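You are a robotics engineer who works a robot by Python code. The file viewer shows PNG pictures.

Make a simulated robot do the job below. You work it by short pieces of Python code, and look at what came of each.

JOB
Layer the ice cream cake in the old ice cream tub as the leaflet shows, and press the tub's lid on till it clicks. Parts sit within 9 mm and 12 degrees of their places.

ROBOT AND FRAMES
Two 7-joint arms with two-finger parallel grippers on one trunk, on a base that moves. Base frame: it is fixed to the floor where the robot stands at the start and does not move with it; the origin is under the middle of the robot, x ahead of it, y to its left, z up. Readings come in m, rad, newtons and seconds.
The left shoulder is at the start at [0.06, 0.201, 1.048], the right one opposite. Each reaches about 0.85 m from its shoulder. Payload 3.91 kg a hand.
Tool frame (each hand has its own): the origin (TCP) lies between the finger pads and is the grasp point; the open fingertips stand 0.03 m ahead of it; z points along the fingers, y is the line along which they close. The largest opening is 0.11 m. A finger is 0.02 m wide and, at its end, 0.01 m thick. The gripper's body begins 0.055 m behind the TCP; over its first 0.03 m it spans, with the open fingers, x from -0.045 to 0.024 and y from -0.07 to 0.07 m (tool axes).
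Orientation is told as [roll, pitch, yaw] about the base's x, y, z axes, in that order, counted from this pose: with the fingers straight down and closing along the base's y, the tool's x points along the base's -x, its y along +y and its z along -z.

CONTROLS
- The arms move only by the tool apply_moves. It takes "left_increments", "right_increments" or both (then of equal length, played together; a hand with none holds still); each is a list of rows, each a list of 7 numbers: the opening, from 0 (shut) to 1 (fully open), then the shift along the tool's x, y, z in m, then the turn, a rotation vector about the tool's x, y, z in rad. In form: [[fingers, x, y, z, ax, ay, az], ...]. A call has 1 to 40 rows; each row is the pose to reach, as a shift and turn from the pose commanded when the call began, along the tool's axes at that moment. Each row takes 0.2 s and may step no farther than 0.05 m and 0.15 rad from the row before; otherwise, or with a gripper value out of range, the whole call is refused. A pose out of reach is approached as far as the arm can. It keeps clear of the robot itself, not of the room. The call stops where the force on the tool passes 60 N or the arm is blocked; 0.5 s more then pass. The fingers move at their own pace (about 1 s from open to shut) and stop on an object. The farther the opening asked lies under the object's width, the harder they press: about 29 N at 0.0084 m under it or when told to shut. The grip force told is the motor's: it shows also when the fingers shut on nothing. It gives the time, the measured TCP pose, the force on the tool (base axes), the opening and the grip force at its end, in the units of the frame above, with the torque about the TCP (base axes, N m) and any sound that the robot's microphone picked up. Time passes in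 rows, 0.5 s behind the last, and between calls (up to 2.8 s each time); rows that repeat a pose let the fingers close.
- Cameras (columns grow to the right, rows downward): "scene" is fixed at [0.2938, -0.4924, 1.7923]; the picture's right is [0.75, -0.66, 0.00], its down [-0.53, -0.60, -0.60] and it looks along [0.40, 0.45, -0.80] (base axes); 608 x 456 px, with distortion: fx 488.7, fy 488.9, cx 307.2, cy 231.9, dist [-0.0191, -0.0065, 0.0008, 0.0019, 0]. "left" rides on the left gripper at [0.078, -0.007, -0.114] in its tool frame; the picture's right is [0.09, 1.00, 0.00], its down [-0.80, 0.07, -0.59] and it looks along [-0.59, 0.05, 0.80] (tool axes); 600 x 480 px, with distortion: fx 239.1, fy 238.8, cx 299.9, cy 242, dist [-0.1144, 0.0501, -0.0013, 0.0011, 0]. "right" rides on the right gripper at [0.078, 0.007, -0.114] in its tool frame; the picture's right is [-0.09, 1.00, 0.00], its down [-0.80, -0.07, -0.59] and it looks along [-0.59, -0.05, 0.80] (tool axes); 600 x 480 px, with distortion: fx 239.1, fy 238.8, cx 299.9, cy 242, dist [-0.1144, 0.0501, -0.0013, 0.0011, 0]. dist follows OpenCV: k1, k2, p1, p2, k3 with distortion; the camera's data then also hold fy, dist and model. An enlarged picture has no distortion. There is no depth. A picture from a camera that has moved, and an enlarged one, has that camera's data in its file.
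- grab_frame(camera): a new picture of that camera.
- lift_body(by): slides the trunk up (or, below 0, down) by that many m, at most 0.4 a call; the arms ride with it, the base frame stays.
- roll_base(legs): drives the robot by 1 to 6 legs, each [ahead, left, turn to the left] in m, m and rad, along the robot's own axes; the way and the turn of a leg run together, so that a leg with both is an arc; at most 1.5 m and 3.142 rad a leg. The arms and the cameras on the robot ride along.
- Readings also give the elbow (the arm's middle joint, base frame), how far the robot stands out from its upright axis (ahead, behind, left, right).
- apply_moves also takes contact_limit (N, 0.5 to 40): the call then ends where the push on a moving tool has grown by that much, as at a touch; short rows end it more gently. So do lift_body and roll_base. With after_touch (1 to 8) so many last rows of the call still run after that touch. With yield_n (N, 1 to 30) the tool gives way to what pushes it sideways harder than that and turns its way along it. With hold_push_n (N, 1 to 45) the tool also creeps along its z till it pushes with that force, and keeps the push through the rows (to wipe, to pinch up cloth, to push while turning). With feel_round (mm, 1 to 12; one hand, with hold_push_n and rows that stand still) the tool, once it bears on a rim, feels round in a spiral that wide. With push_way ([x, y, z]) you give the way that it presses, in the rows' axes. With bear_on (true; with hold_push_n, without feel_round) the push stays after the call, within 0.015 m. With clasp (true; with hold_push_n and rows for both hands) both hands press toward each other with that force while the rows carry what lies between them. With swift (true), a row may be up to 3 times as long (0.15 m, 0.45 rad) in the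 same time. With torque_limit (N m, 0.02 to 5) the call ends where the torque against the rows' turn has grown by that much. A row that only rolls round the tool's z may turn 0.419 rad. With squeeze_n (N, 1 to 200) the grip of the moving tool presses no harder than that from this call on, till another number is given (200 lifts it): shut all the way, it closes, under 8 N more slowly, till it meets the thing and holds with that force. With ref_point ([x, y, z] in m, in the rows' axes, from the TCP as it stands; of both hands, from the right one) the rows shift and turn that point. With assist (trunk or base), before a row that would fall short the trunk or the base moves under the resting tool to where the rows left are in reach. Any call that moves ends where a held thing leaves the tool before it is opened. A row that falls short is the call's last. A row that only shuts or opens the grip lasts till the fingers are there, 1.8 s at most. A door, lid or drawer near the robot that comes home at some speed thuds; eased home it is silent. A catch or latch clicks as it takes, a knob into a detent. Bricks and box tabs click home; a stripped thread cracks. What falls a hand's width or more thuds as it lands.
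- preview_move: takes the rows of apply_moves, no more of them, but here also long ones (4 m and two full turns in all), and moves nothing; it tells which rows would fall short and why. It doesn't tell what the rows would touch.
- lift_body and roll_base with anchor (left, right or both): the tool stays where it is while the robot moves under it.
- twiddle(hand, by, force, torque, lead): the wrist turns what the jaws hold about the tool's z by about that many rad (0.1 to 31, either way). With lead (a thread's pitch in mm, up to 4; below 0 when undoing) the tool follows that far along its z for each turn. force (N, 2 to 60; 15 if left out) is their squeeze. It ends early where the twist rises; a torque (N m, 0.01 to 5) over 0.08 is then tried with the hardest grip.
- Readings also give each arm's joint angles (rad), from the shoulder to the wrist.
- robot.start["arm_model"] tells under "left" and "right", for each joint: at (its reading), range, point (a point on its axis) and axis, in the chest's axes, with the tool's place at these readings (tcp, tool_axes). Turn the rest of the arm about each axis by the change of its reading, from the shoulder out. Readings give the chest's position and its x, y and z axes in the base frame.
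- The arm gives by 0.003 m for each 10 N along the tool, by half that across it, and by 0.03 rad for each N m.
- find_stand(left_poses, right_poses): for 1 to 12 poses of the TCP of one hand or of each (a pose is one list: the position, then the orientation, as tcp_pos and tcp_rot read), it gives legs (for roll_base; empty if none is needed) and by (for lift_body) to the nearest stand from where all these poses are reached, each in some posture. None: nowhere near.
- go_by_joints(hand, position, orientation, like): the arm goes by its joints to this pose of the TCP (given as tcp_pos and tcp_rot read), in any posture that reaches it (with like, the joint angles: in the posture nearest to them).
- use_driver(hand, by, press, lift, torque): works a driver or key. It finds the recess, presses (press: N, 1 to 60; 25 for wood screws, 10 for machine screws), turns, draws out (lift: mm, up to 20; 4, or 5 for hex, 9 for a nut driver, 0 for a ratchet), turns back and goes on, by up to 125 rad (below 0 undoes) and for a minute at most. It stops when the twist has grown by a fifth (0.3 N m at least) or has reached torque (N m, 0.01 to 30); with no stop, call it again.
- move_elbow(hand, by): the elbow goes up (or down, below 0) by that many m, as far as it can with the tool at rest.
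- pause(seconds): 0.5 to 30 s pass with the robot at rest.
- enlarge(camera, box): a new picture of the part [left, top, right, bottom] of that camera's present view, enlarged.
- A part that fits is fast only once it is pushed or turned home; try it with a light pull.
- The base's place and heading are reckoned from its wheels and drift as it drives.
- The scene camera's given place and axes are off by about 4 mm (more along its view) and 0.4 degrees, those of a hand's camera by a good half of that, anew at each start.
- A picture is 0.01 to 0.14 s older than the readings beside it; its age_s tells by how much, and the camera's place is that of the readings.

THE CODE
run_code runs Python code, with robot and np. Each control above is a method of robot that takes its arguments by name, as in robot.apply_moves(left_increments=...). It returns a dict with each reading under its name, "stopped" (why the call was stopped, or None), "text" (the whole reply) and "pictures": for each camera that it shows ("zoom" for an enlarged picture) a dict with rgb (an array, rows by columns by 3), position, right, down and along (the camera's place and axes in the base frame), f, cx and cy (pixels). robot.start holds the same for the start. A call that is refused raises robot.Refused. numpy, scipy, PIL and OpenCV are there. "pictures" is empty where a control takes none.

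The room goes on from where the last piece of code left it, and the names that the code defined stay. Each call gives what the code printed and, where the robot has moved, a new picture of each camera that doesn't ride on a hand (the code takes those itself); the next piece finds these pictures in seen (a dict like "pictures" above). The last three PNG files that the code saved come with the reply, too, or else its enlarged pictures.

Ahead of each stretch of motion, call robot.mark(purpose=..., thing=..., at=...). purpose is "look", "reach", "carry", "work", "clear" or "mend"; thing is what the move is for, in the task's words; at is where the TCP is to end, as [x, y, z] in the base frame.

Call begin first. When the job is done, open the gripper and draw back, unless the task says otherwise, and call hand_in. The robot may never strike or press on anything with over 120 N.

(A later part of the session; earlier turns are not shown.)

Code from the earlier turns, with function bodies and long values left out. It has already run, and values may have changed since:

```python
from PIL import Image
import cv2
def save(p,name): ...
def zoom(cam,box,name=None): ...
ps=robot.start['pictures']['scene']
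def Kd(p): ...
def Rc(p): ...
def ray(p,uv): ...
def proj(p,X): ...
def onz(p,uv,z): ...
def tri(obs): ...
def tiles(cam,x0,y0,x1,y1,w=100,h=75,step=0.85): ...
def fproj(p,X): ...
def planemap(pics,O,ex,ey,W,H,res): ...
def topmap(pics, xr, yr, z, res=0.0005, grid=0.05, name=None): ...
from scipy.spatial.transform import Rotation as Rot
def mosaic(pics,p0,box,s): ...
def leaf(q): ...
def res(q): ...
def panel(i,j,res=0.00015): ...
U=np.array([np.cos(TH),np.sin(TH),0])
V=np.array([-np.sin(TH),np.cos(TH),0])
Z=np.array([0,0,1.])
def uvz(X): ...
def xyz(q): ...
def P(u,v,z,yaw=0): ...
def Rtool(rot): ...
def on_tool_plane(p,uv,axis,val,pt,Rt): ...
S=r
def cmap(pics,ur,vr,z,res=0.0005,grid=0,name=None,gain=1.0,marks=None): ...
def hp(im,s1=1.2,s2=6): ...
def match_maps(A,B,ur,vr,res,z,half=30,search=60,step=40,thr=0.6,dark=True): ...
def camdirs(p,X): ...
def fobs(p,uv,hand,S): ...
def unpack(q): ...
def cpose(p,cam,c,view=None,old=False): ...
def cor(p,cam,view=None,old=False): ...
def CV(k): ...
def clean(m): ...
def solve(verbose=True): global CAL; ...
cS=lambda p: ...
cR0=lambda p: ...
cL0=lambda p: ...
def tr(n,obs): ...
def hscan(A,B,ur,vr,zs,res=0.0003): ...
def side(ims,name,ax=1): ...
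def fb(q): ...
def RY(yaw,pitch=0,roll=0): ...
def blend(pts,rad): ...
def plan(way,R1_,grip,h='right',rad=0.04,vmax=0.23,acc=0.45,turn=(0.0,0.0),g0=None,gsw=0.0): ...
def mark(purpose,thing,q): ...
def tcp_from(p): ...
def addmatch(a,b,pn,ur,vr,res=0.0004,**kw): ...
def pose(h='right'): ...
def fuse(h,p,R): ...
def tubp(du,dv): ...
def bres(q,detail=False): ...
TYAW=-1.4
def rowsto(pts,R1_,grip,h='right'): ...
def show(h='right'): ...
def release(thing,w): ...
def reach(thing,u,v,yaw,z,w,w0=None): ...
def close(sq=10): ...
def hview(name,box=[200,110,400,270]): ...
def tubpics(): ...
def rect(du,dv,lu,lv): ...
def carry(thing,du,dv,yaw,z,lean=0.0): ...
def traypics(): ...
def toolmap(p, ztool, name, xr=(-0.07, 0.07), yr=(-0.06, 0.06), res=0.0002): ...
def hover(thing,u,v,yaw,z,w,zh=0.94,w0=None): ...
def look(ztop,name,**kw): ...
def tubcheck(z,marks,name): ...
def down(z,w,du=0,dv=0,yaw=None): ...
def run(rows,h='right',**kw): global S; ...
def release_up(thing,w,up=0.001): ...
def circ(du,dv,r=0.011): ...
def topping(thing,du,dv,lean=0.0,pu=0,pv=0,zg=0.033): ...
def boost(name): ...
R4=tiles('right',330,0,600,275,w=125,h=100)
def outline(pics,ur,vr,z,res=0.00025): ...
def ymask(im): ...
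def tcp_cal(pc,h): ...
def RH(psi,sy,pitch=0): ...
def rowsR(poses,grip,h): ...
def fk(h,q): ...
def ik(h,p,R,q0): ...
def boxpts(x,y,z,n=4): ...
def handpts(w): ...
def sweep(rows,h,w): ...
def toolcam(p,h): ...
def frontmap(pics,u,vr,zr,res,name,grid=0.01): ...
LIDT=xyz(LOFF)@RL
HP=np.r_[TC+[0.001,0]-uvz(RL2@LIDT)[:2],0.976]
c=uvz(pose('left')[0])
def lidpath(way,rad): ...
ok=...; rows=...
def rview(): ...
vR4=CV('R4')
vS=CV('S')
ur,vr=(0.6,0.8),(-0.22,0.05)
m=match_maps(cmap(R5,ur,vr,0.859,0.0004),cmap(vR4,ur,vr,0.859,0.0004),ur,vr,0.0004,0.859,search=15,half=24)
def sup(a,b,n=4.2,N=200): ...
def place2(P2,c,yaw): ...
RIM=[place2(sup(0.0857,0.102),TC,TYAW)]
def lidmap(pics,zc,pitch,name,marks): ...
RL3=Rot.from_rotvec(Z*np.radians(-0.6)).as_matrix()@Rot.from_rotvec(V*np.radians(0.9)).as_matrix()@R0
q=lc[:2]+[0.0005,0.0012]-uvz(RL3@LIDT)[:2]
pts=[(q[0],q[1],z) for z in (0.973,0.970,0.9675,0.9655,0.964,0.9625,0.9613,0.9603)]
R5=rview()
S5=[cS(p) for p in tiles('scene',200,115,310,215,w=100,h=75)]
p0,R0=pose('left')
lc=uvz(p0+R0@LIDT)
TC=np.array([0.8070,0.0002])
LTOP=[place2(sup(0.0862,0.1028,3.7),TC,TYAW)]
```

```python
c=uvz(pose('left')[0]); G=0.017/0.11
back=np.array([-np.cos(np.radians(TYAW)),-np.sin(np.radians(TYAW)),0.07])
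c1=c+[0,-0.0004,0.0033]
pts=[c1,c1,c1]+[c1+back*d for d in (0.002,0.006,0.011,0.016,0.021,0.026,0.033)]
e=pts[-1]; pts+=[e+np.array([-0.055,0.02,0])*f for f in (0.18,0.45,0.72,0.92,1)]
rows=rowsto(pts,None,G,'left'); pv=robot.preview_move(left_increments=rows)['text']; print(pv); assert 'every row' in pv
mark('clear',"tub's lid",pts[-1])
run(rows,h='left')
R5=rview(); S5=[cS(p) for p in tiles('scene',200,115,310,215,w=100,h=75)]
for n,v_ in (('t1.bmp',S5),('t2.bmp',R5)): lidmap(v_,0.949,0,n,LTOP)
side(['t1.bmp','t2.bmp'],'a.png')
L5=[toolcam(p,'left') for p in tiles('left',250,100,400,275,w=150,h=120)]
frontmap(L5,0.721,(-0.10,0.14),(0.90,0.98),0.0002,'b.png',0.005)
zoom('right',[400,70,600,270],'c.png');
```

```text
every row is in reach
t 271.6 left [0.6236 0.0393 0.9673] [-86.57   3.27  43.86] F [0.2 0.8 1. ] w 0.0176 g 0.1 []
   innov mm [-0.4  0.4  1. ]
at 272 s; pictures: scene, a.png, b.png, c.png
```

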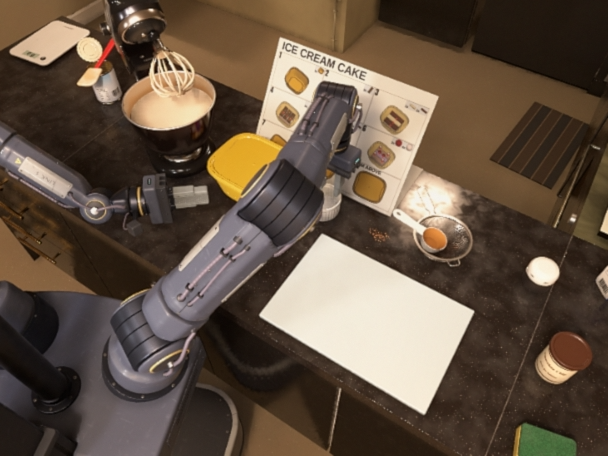

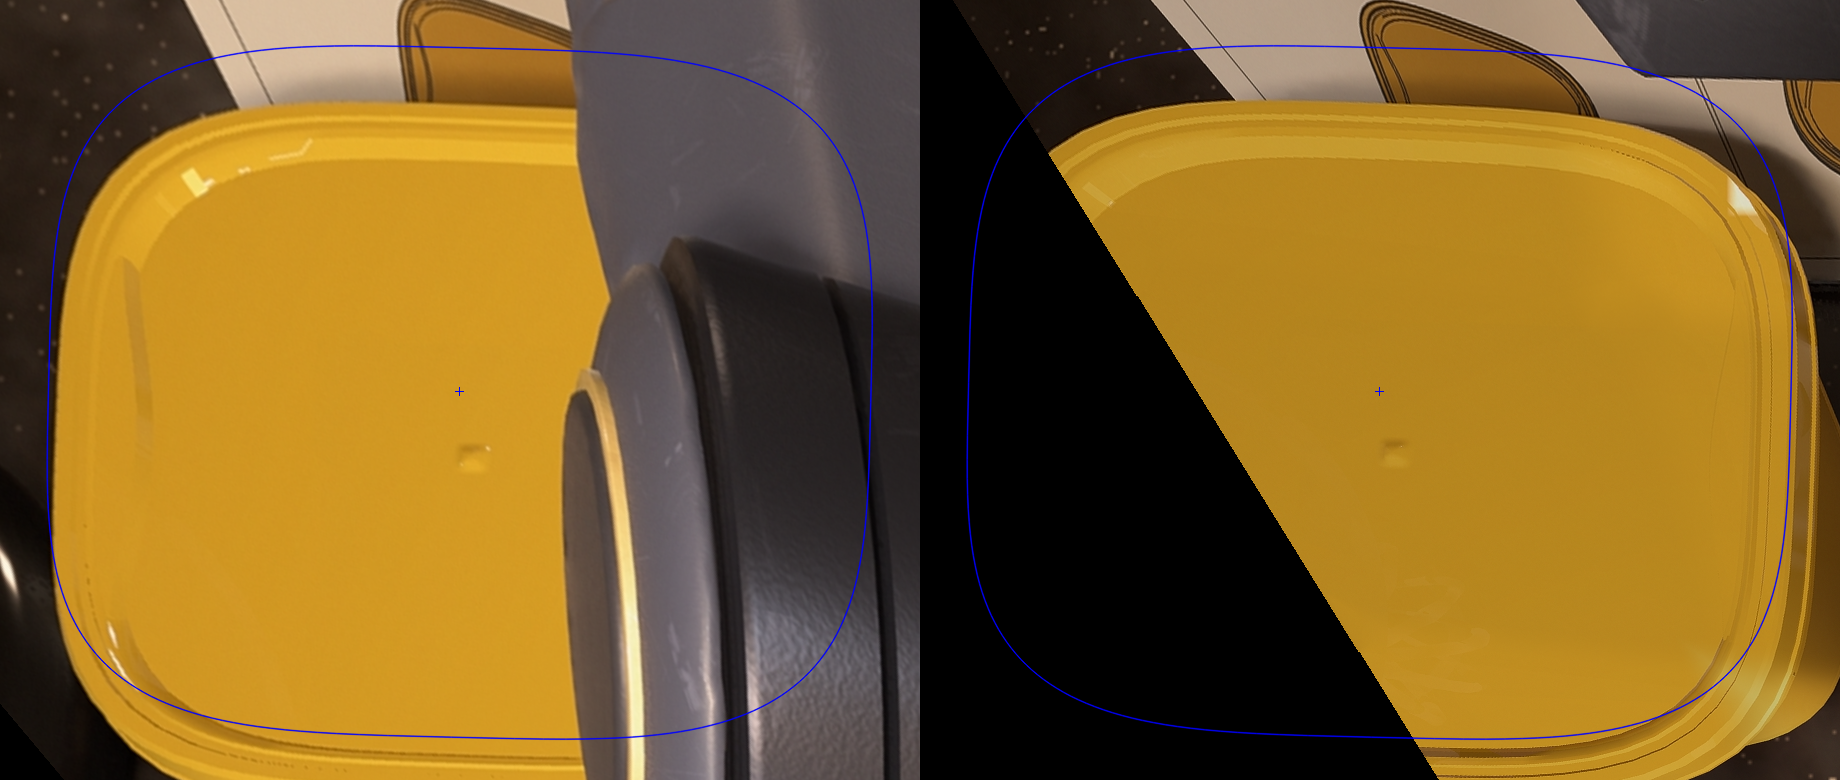

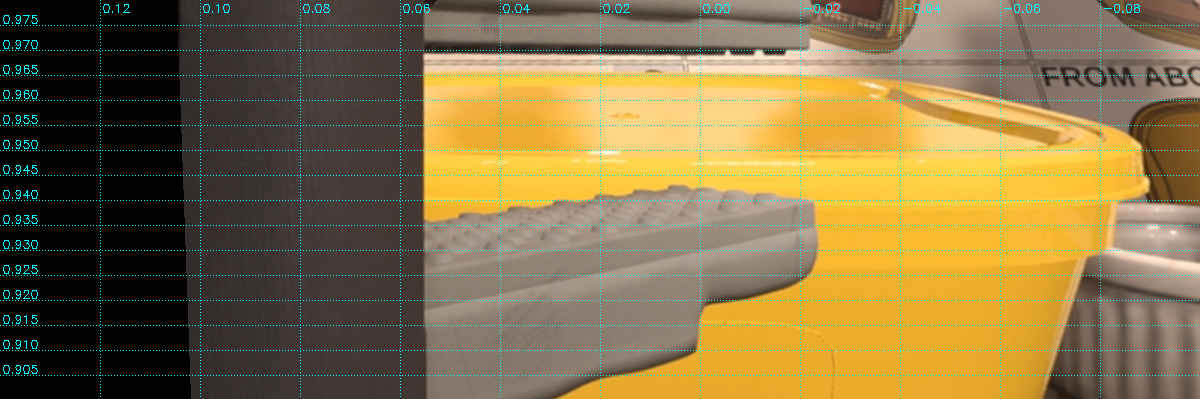

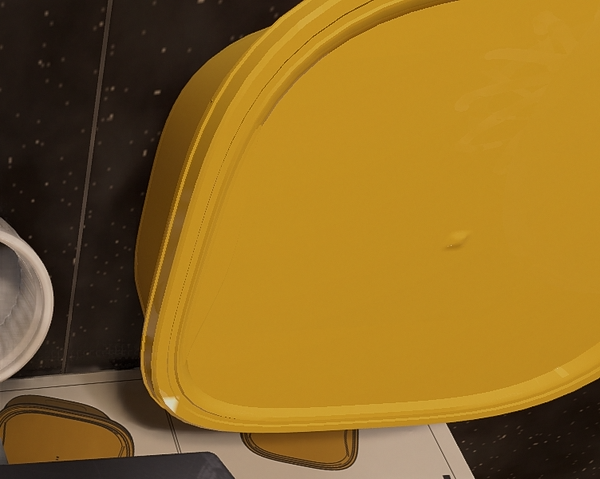

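```python
for n,v_ in (('t1.bmp',vR4),('t2.bmp',R5)): cmap(v_,(0.69,0.91),(-0.13,0.02),0.927,0.00025,0.01,n)
side(['t1.bmp','t2.bmp'],'a.png')
for n,v_ in (('t1.bmp',vS),('t2.bmp',S5)): cmap(v_,(0.68,0.82),(-0.05,0.14),0.927,0.00025,0.01,n)
side(['t1.bmp','t2.bmp'],'b.png')
p=zoom('left',[260,115,420,275]); Image.fromarray(np.rot90(p['rgb'],-1).astype(np.uint8)).resize((960,1200),Image.BICUBIC).save('c.png')
```

```text
at 272 s; pictures: a.png, b.png, c.png
```

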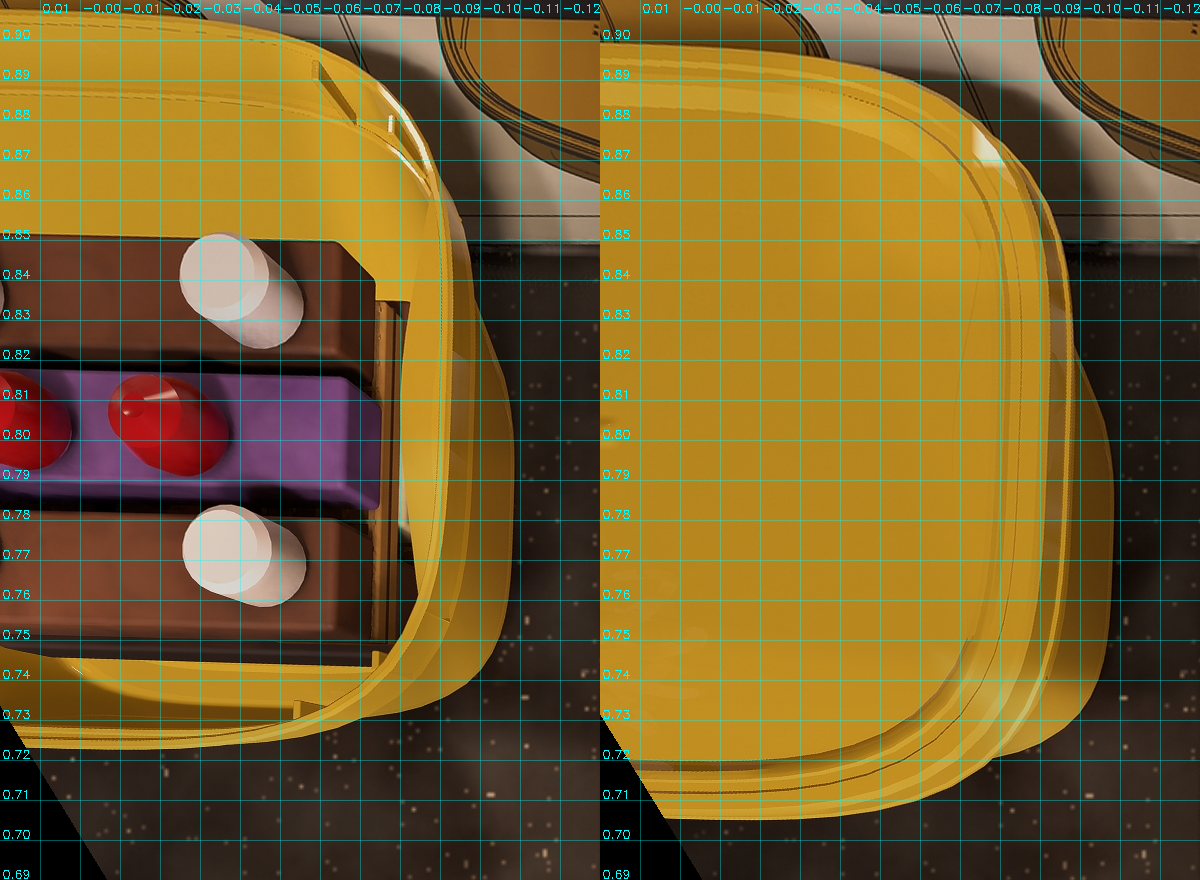

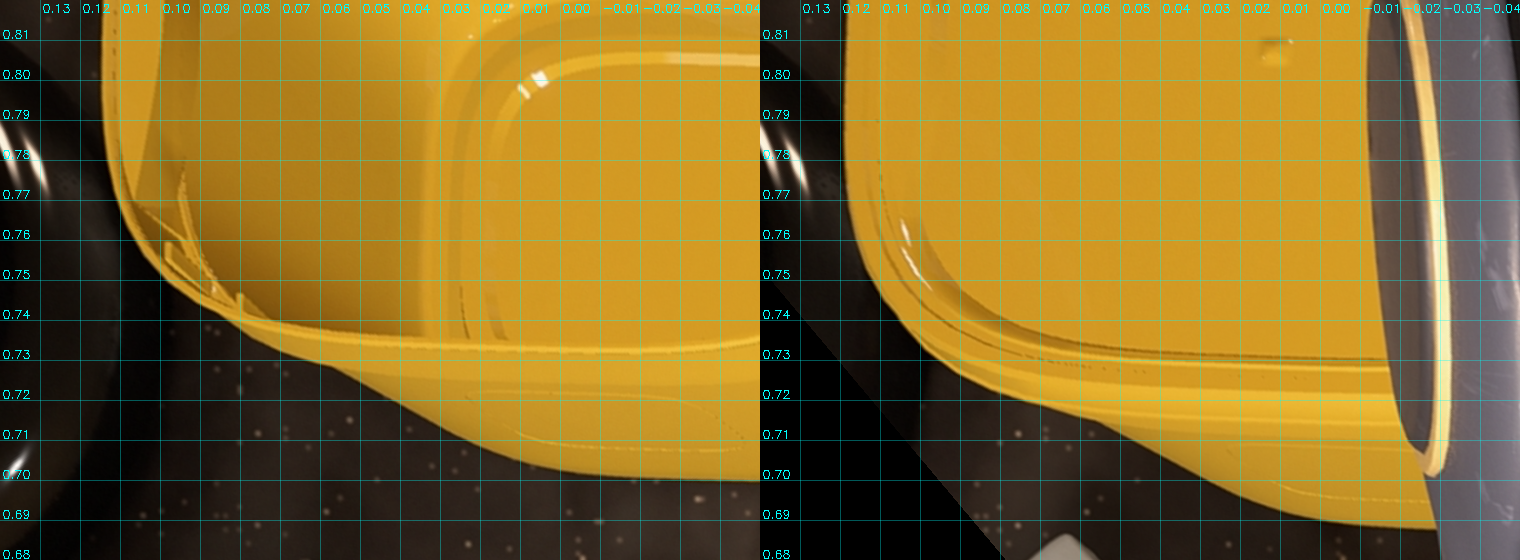

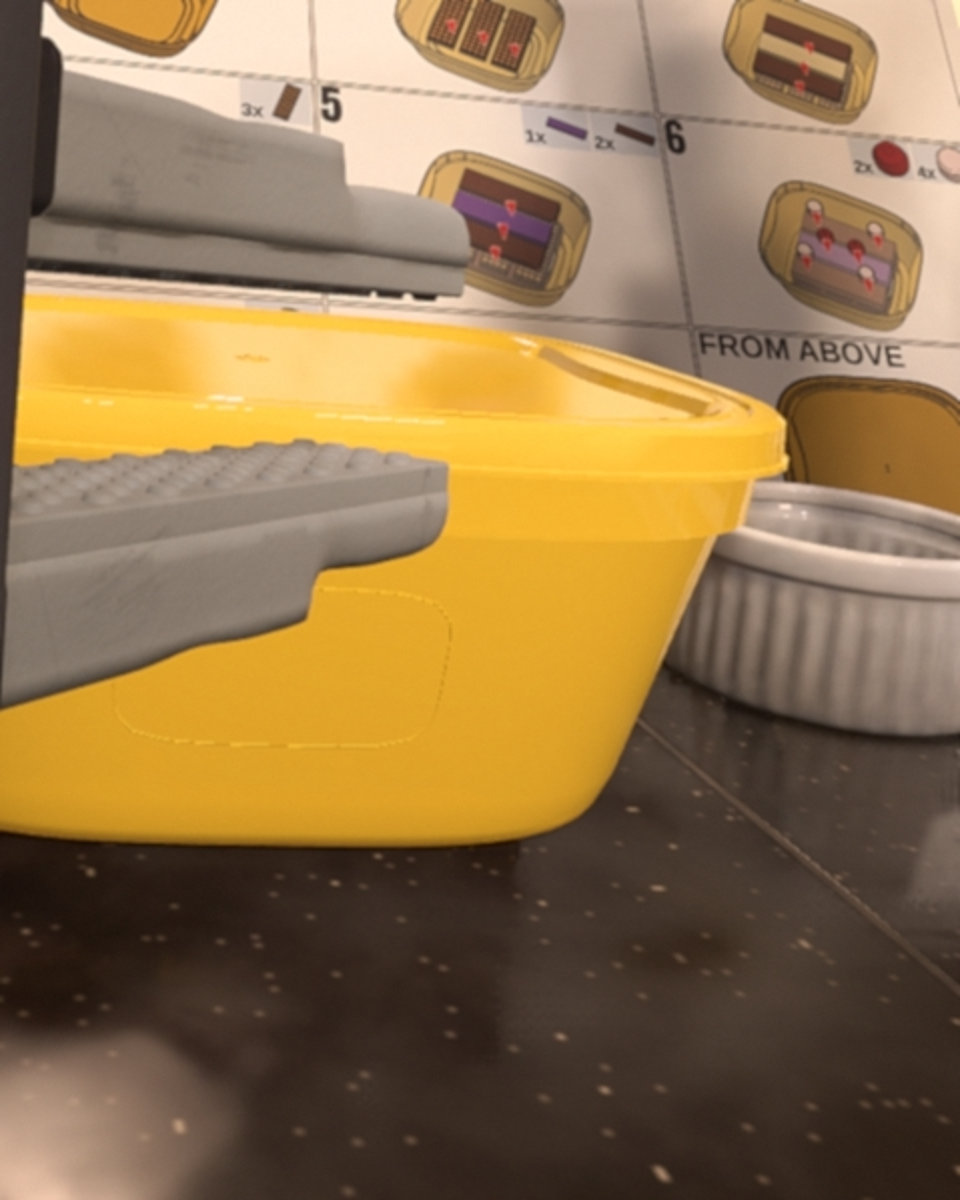

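```python
PC=(0.7936,-0.0002)
mark('reach',"tub's lid",(PC[0],PC[1],0.983))
rows=plan([(PC[0],PC[1],1.025),(PC[0],PC[1],0.9835)],None,0.029/0.11,rad=0.03)
pv=robot.preview_move(right_increments=rows)['text']; assert 'every row' in pv,pv
run(rows)
def lside(name):
    p=zoom('left',[270,130,390,275]); Image.fromarray(np.rot90(p['rgb'],-1).astype(np.uint8)).resize((720,900),Image.BICUBIC).save(name)
lside('t1.bmp')
mark('work',"tub's lid",(PC[0],PC[1],0.976))
run([[0.029/0.11,0,0,0,0,0,0]]*7,hold_push_n=30); print(S['right_wrist_torque'])
lside('t2.bmp'); side(['t1.bmp','t2.bmp'],'a.png')
save(robot.grab_frame(camera='right')['pictures']['right'],'b.png')
```

```text
t 274.0 right [0.7932 0.0018 0.9827] [-0.11  0.   -1.29] F [-0.3 -0.3  0.2] w 0.029 g 0.0 []
   innov mm [-0.5  1.2 -1.5]
t 275.6 right [0.7913 0.0016 0.9781] [ 0.06 -0.29 -1.23] F [-3.3 -3.  29.2] w 0.029 g 0.1 ['heard: snap']
   innov mm [-1.6  1.3 -4.1]
[-0.09, 0.11, 0.02]
at 276 s; pictures: scene, a.png, b.png
```

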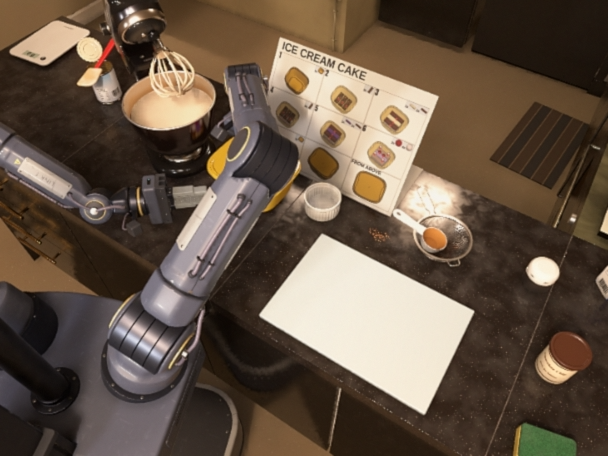

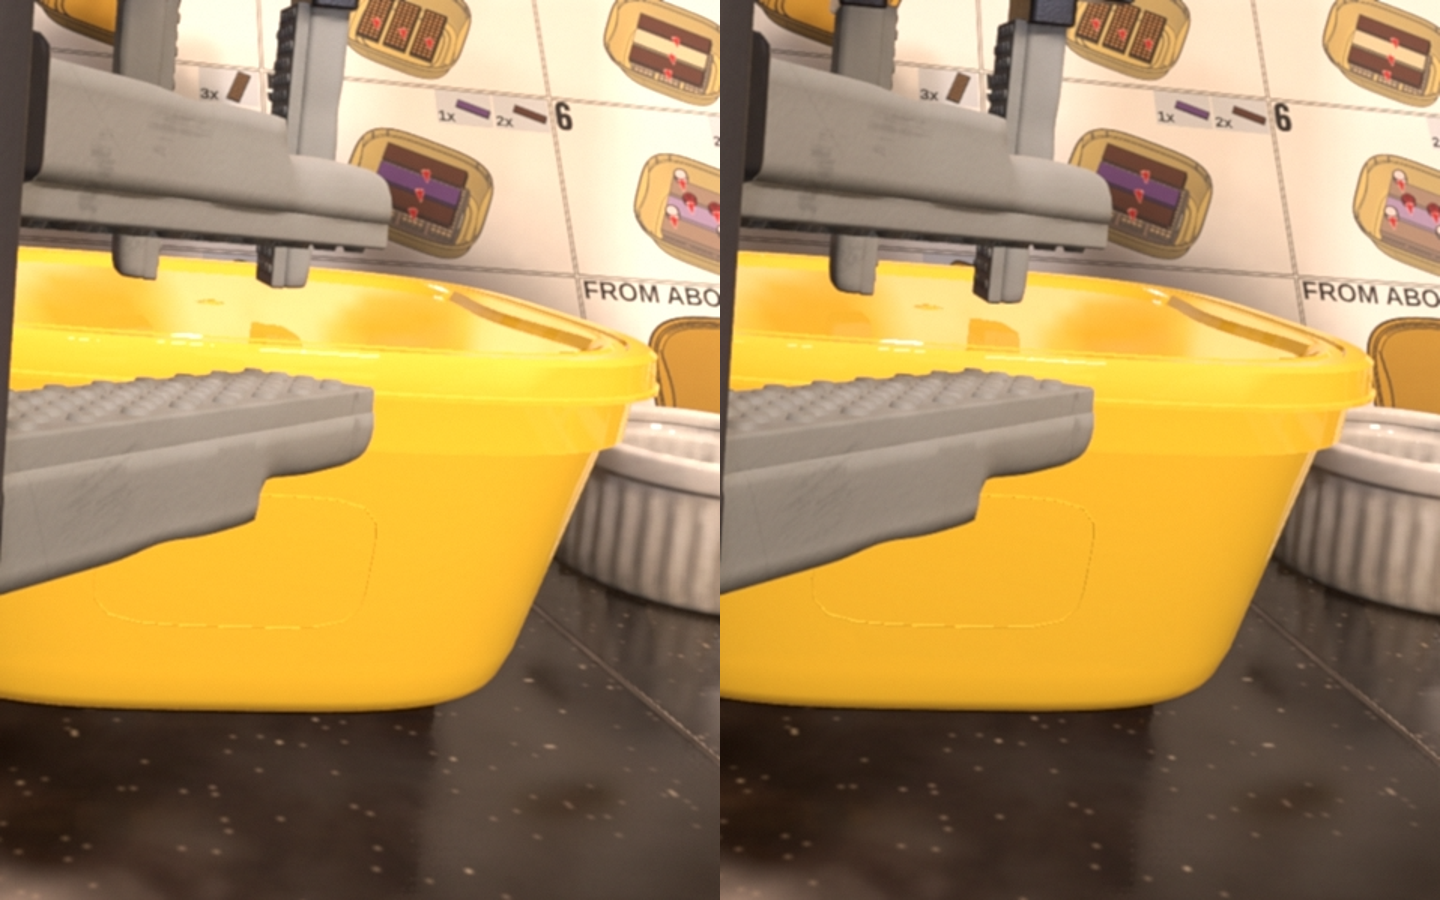

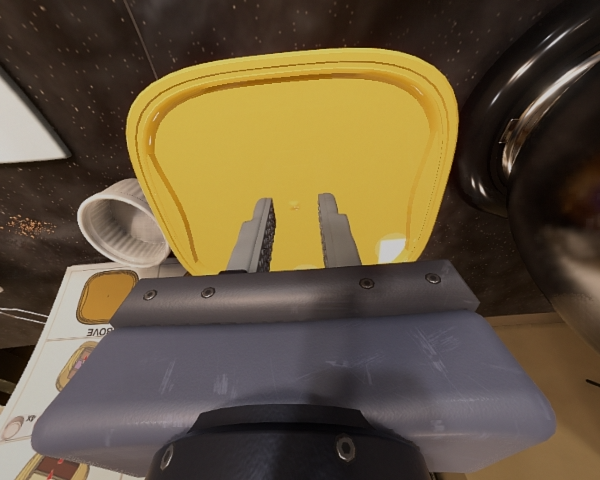

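```python
run([[0.029/0.11,0,0,0,0,0,0]]*4,hold_push_n=44)
lside('t3.bmp'); side(['t2.bmp','t3.bmp'],'a.png')
```

```text
t 276.6 right [0.7913 0.0018 0.9779] [ 0.   -0.57 -1.41] F [-2.6 -3.7 45.1] w 0.029 g 0.0 []
   innov mm [ 0.6 -0.8 -0. ]
at 277 s; pictures: scene, a.png
```

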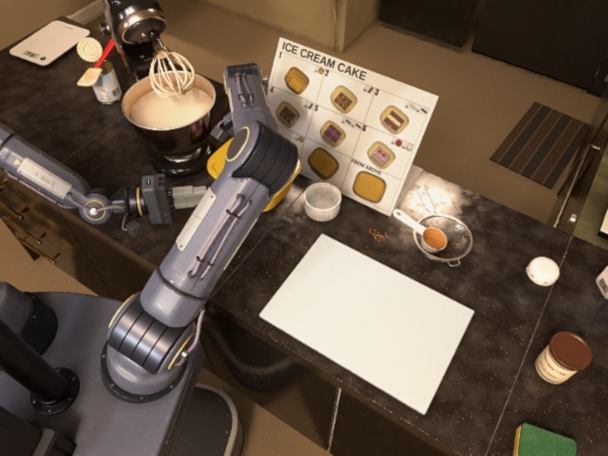

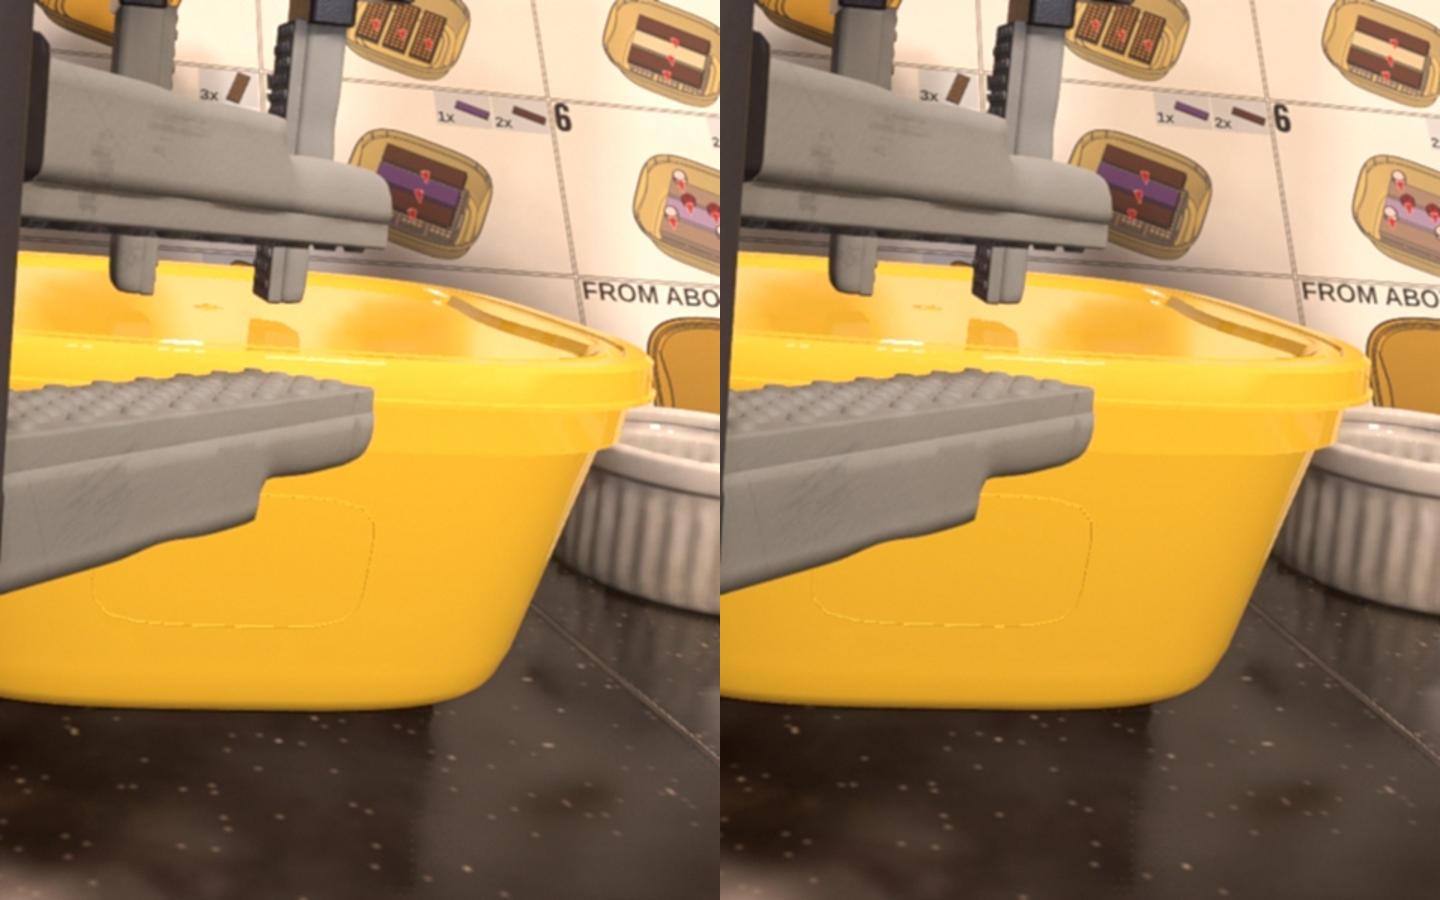

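```python
c=uvz(pose()[0]); END=(0.64,-0.36,1.06)
mark('clear',"tub's lid",END)
rows=plan([(c[0],c[1],1.05),END],None,1.0,rad=0.035,g0=0.029/0.11,gsw=0.12)
pv=robot.preview_move(right_increments=rows)['text']; assert 'every row' in pv,pv
run(rows)
lside('t4.bmp'); side(['t1.bmp','t4.bmp'],'a.png')
zoom('scene',[200,124,310,214],'b.png')
S6=[cS(p) for p in tiles('scene',200,115,310,215,w=100,h=75)]
cmap(S6,(0.68,0.9),(-0.13,0.12),0.9475,0.00025,0,'c.png',marks=[place2(sup(0.0862,0.1028,3.7),np.array(PC),TYAW)]);
```

```text
t 279.7 right [ 0.6398 -0.3596  1.0383] [ 0.    0.   -1.23] F [ 0.1 -0.3 -0.5] w 0.1098 g 0.0 []
   innov mm [  0.4  -0.4 -21.7]
at 280 s; pictures: scene, a.png, b.png, c.png
```

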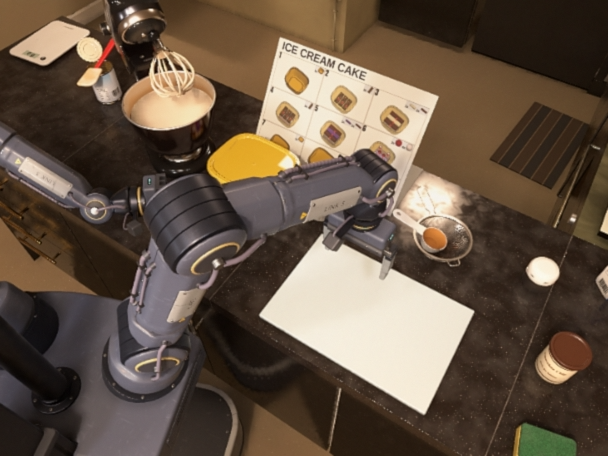

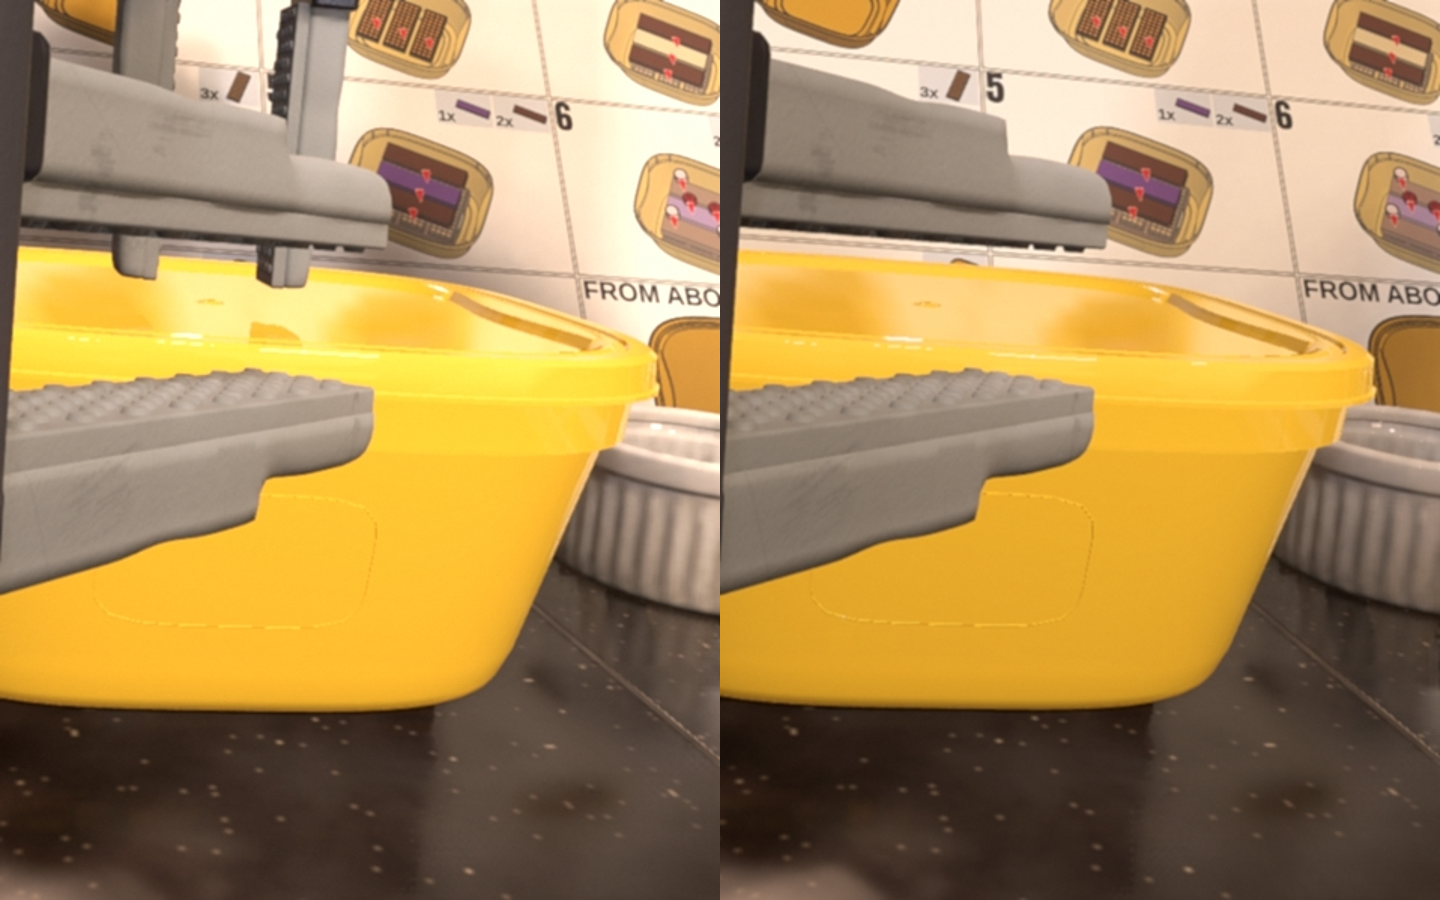

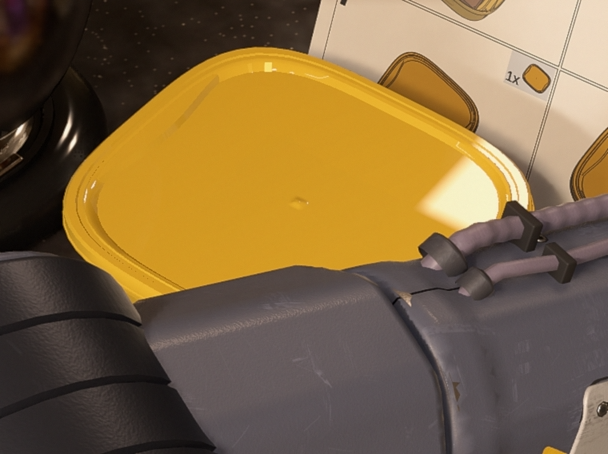

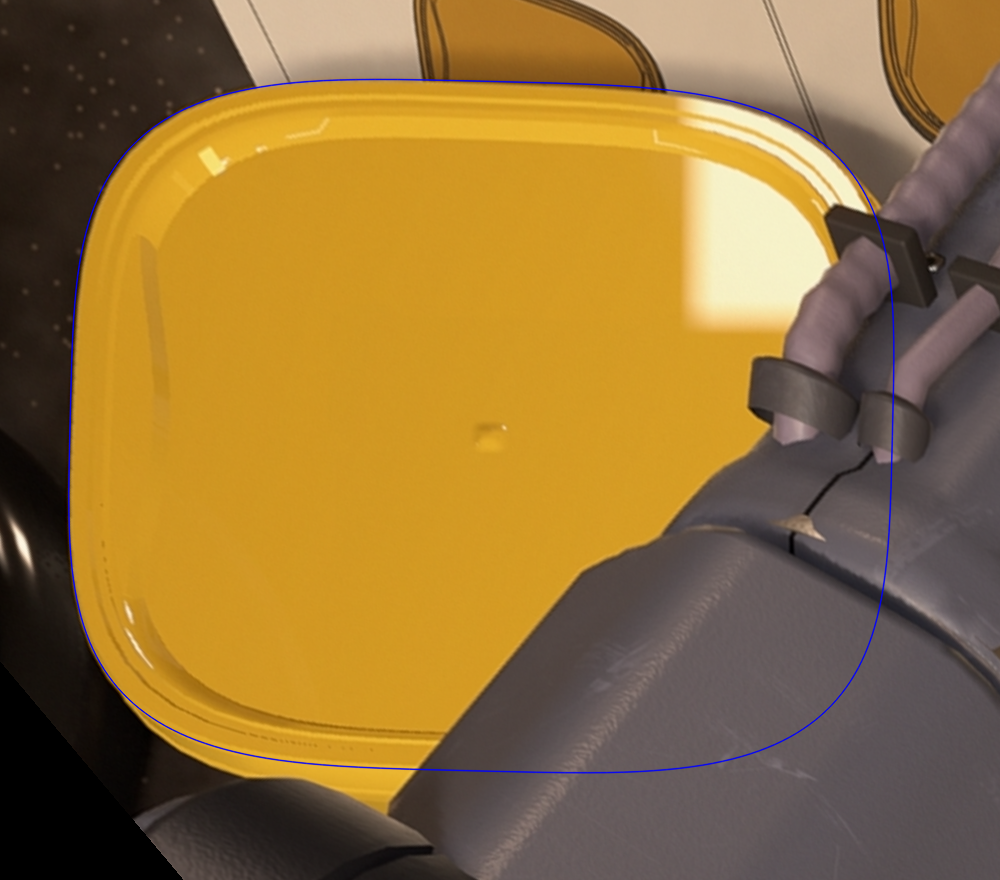

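```python
ENDL=(0.53,0.17,1.02)
rows=plan([ENDL],None,1.0,h='left',vmax=0.15)
pv=robot.preview_move(left_increments=rows)['text']; assert 'every row' in pv,pv
mark('clear',"tub's lid",ENDL)
run(rows,h='left')
pe=robot.grab_frame(camera='scene')['pictures']['scene']
Image.fromarray(((np.array(pe['rgb'],float)+np.array(ps['rgb'],float))/2).astype(np.uint8)).resize((1216,912),Image.BICUBIC).save('a.png')
p=zoom('left',[290,130,440,270]); Image.fromarray(np.rot90(p['rgb'],-1).astype(np.uint8)).resize((720,900),Image.BICUBIC).save('b.png')
```

```text
t 282.0 left [0.53   0.1717 1.0195] [-86.57   3.61  43.92] F [-0.1 -0.3  0. ] w 0.1097 g 0.0 []
   innov mm [-0.   1.7 -0.5]
at 282 s; pictures: scene, a.png, b.png
```

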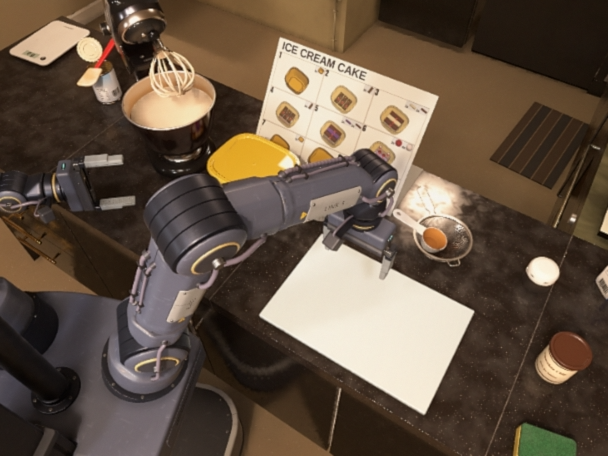

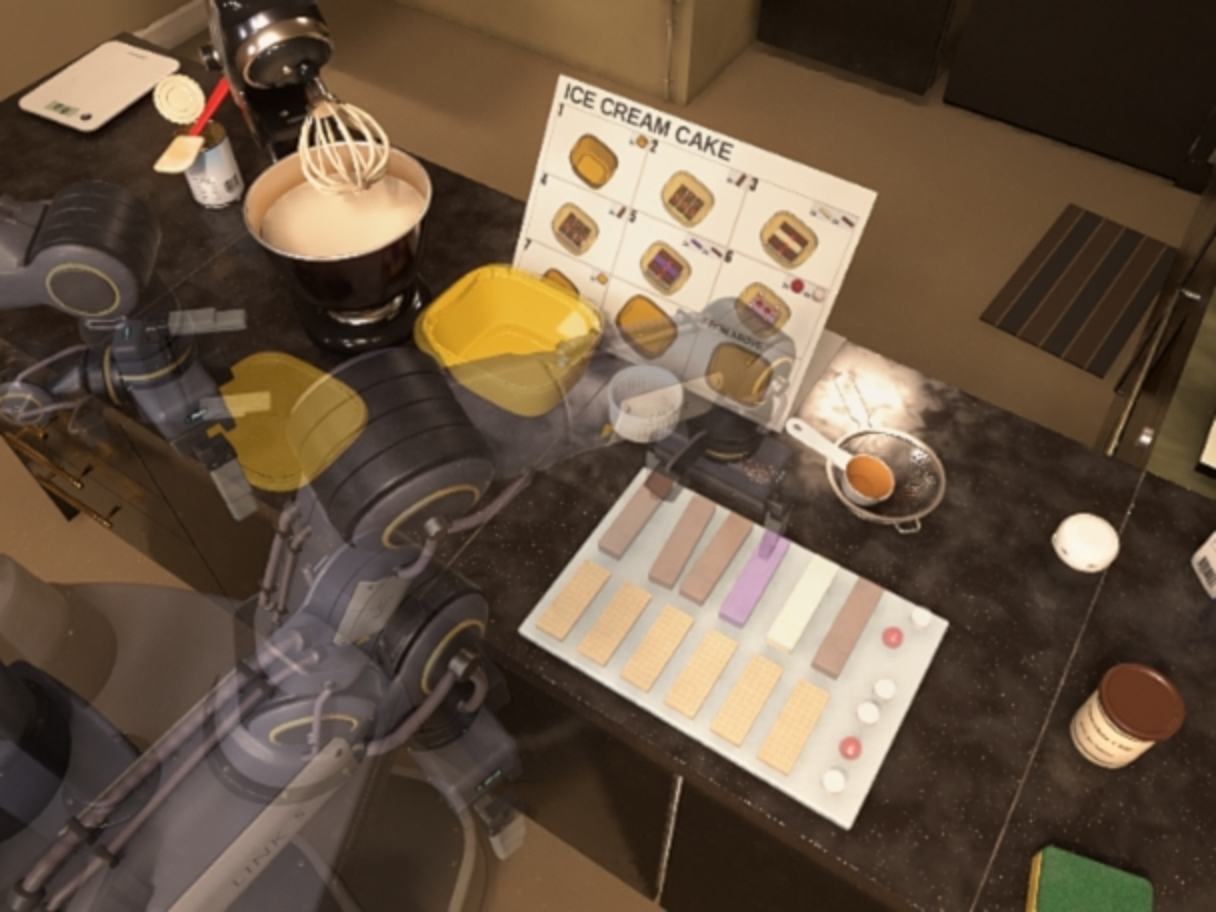

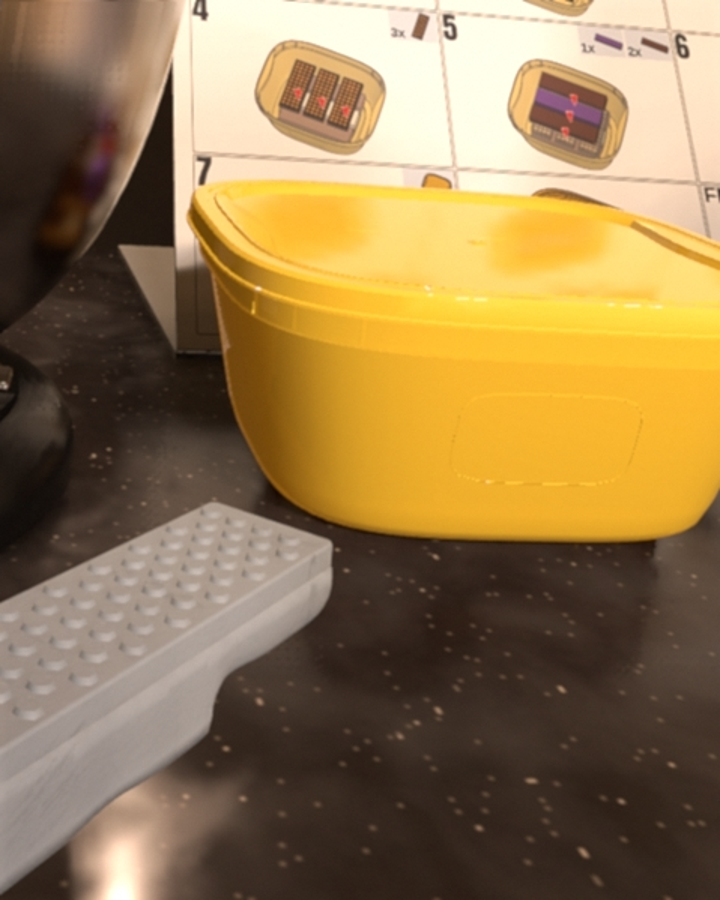

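Request:
hand_in()

```text
Handed in.
```

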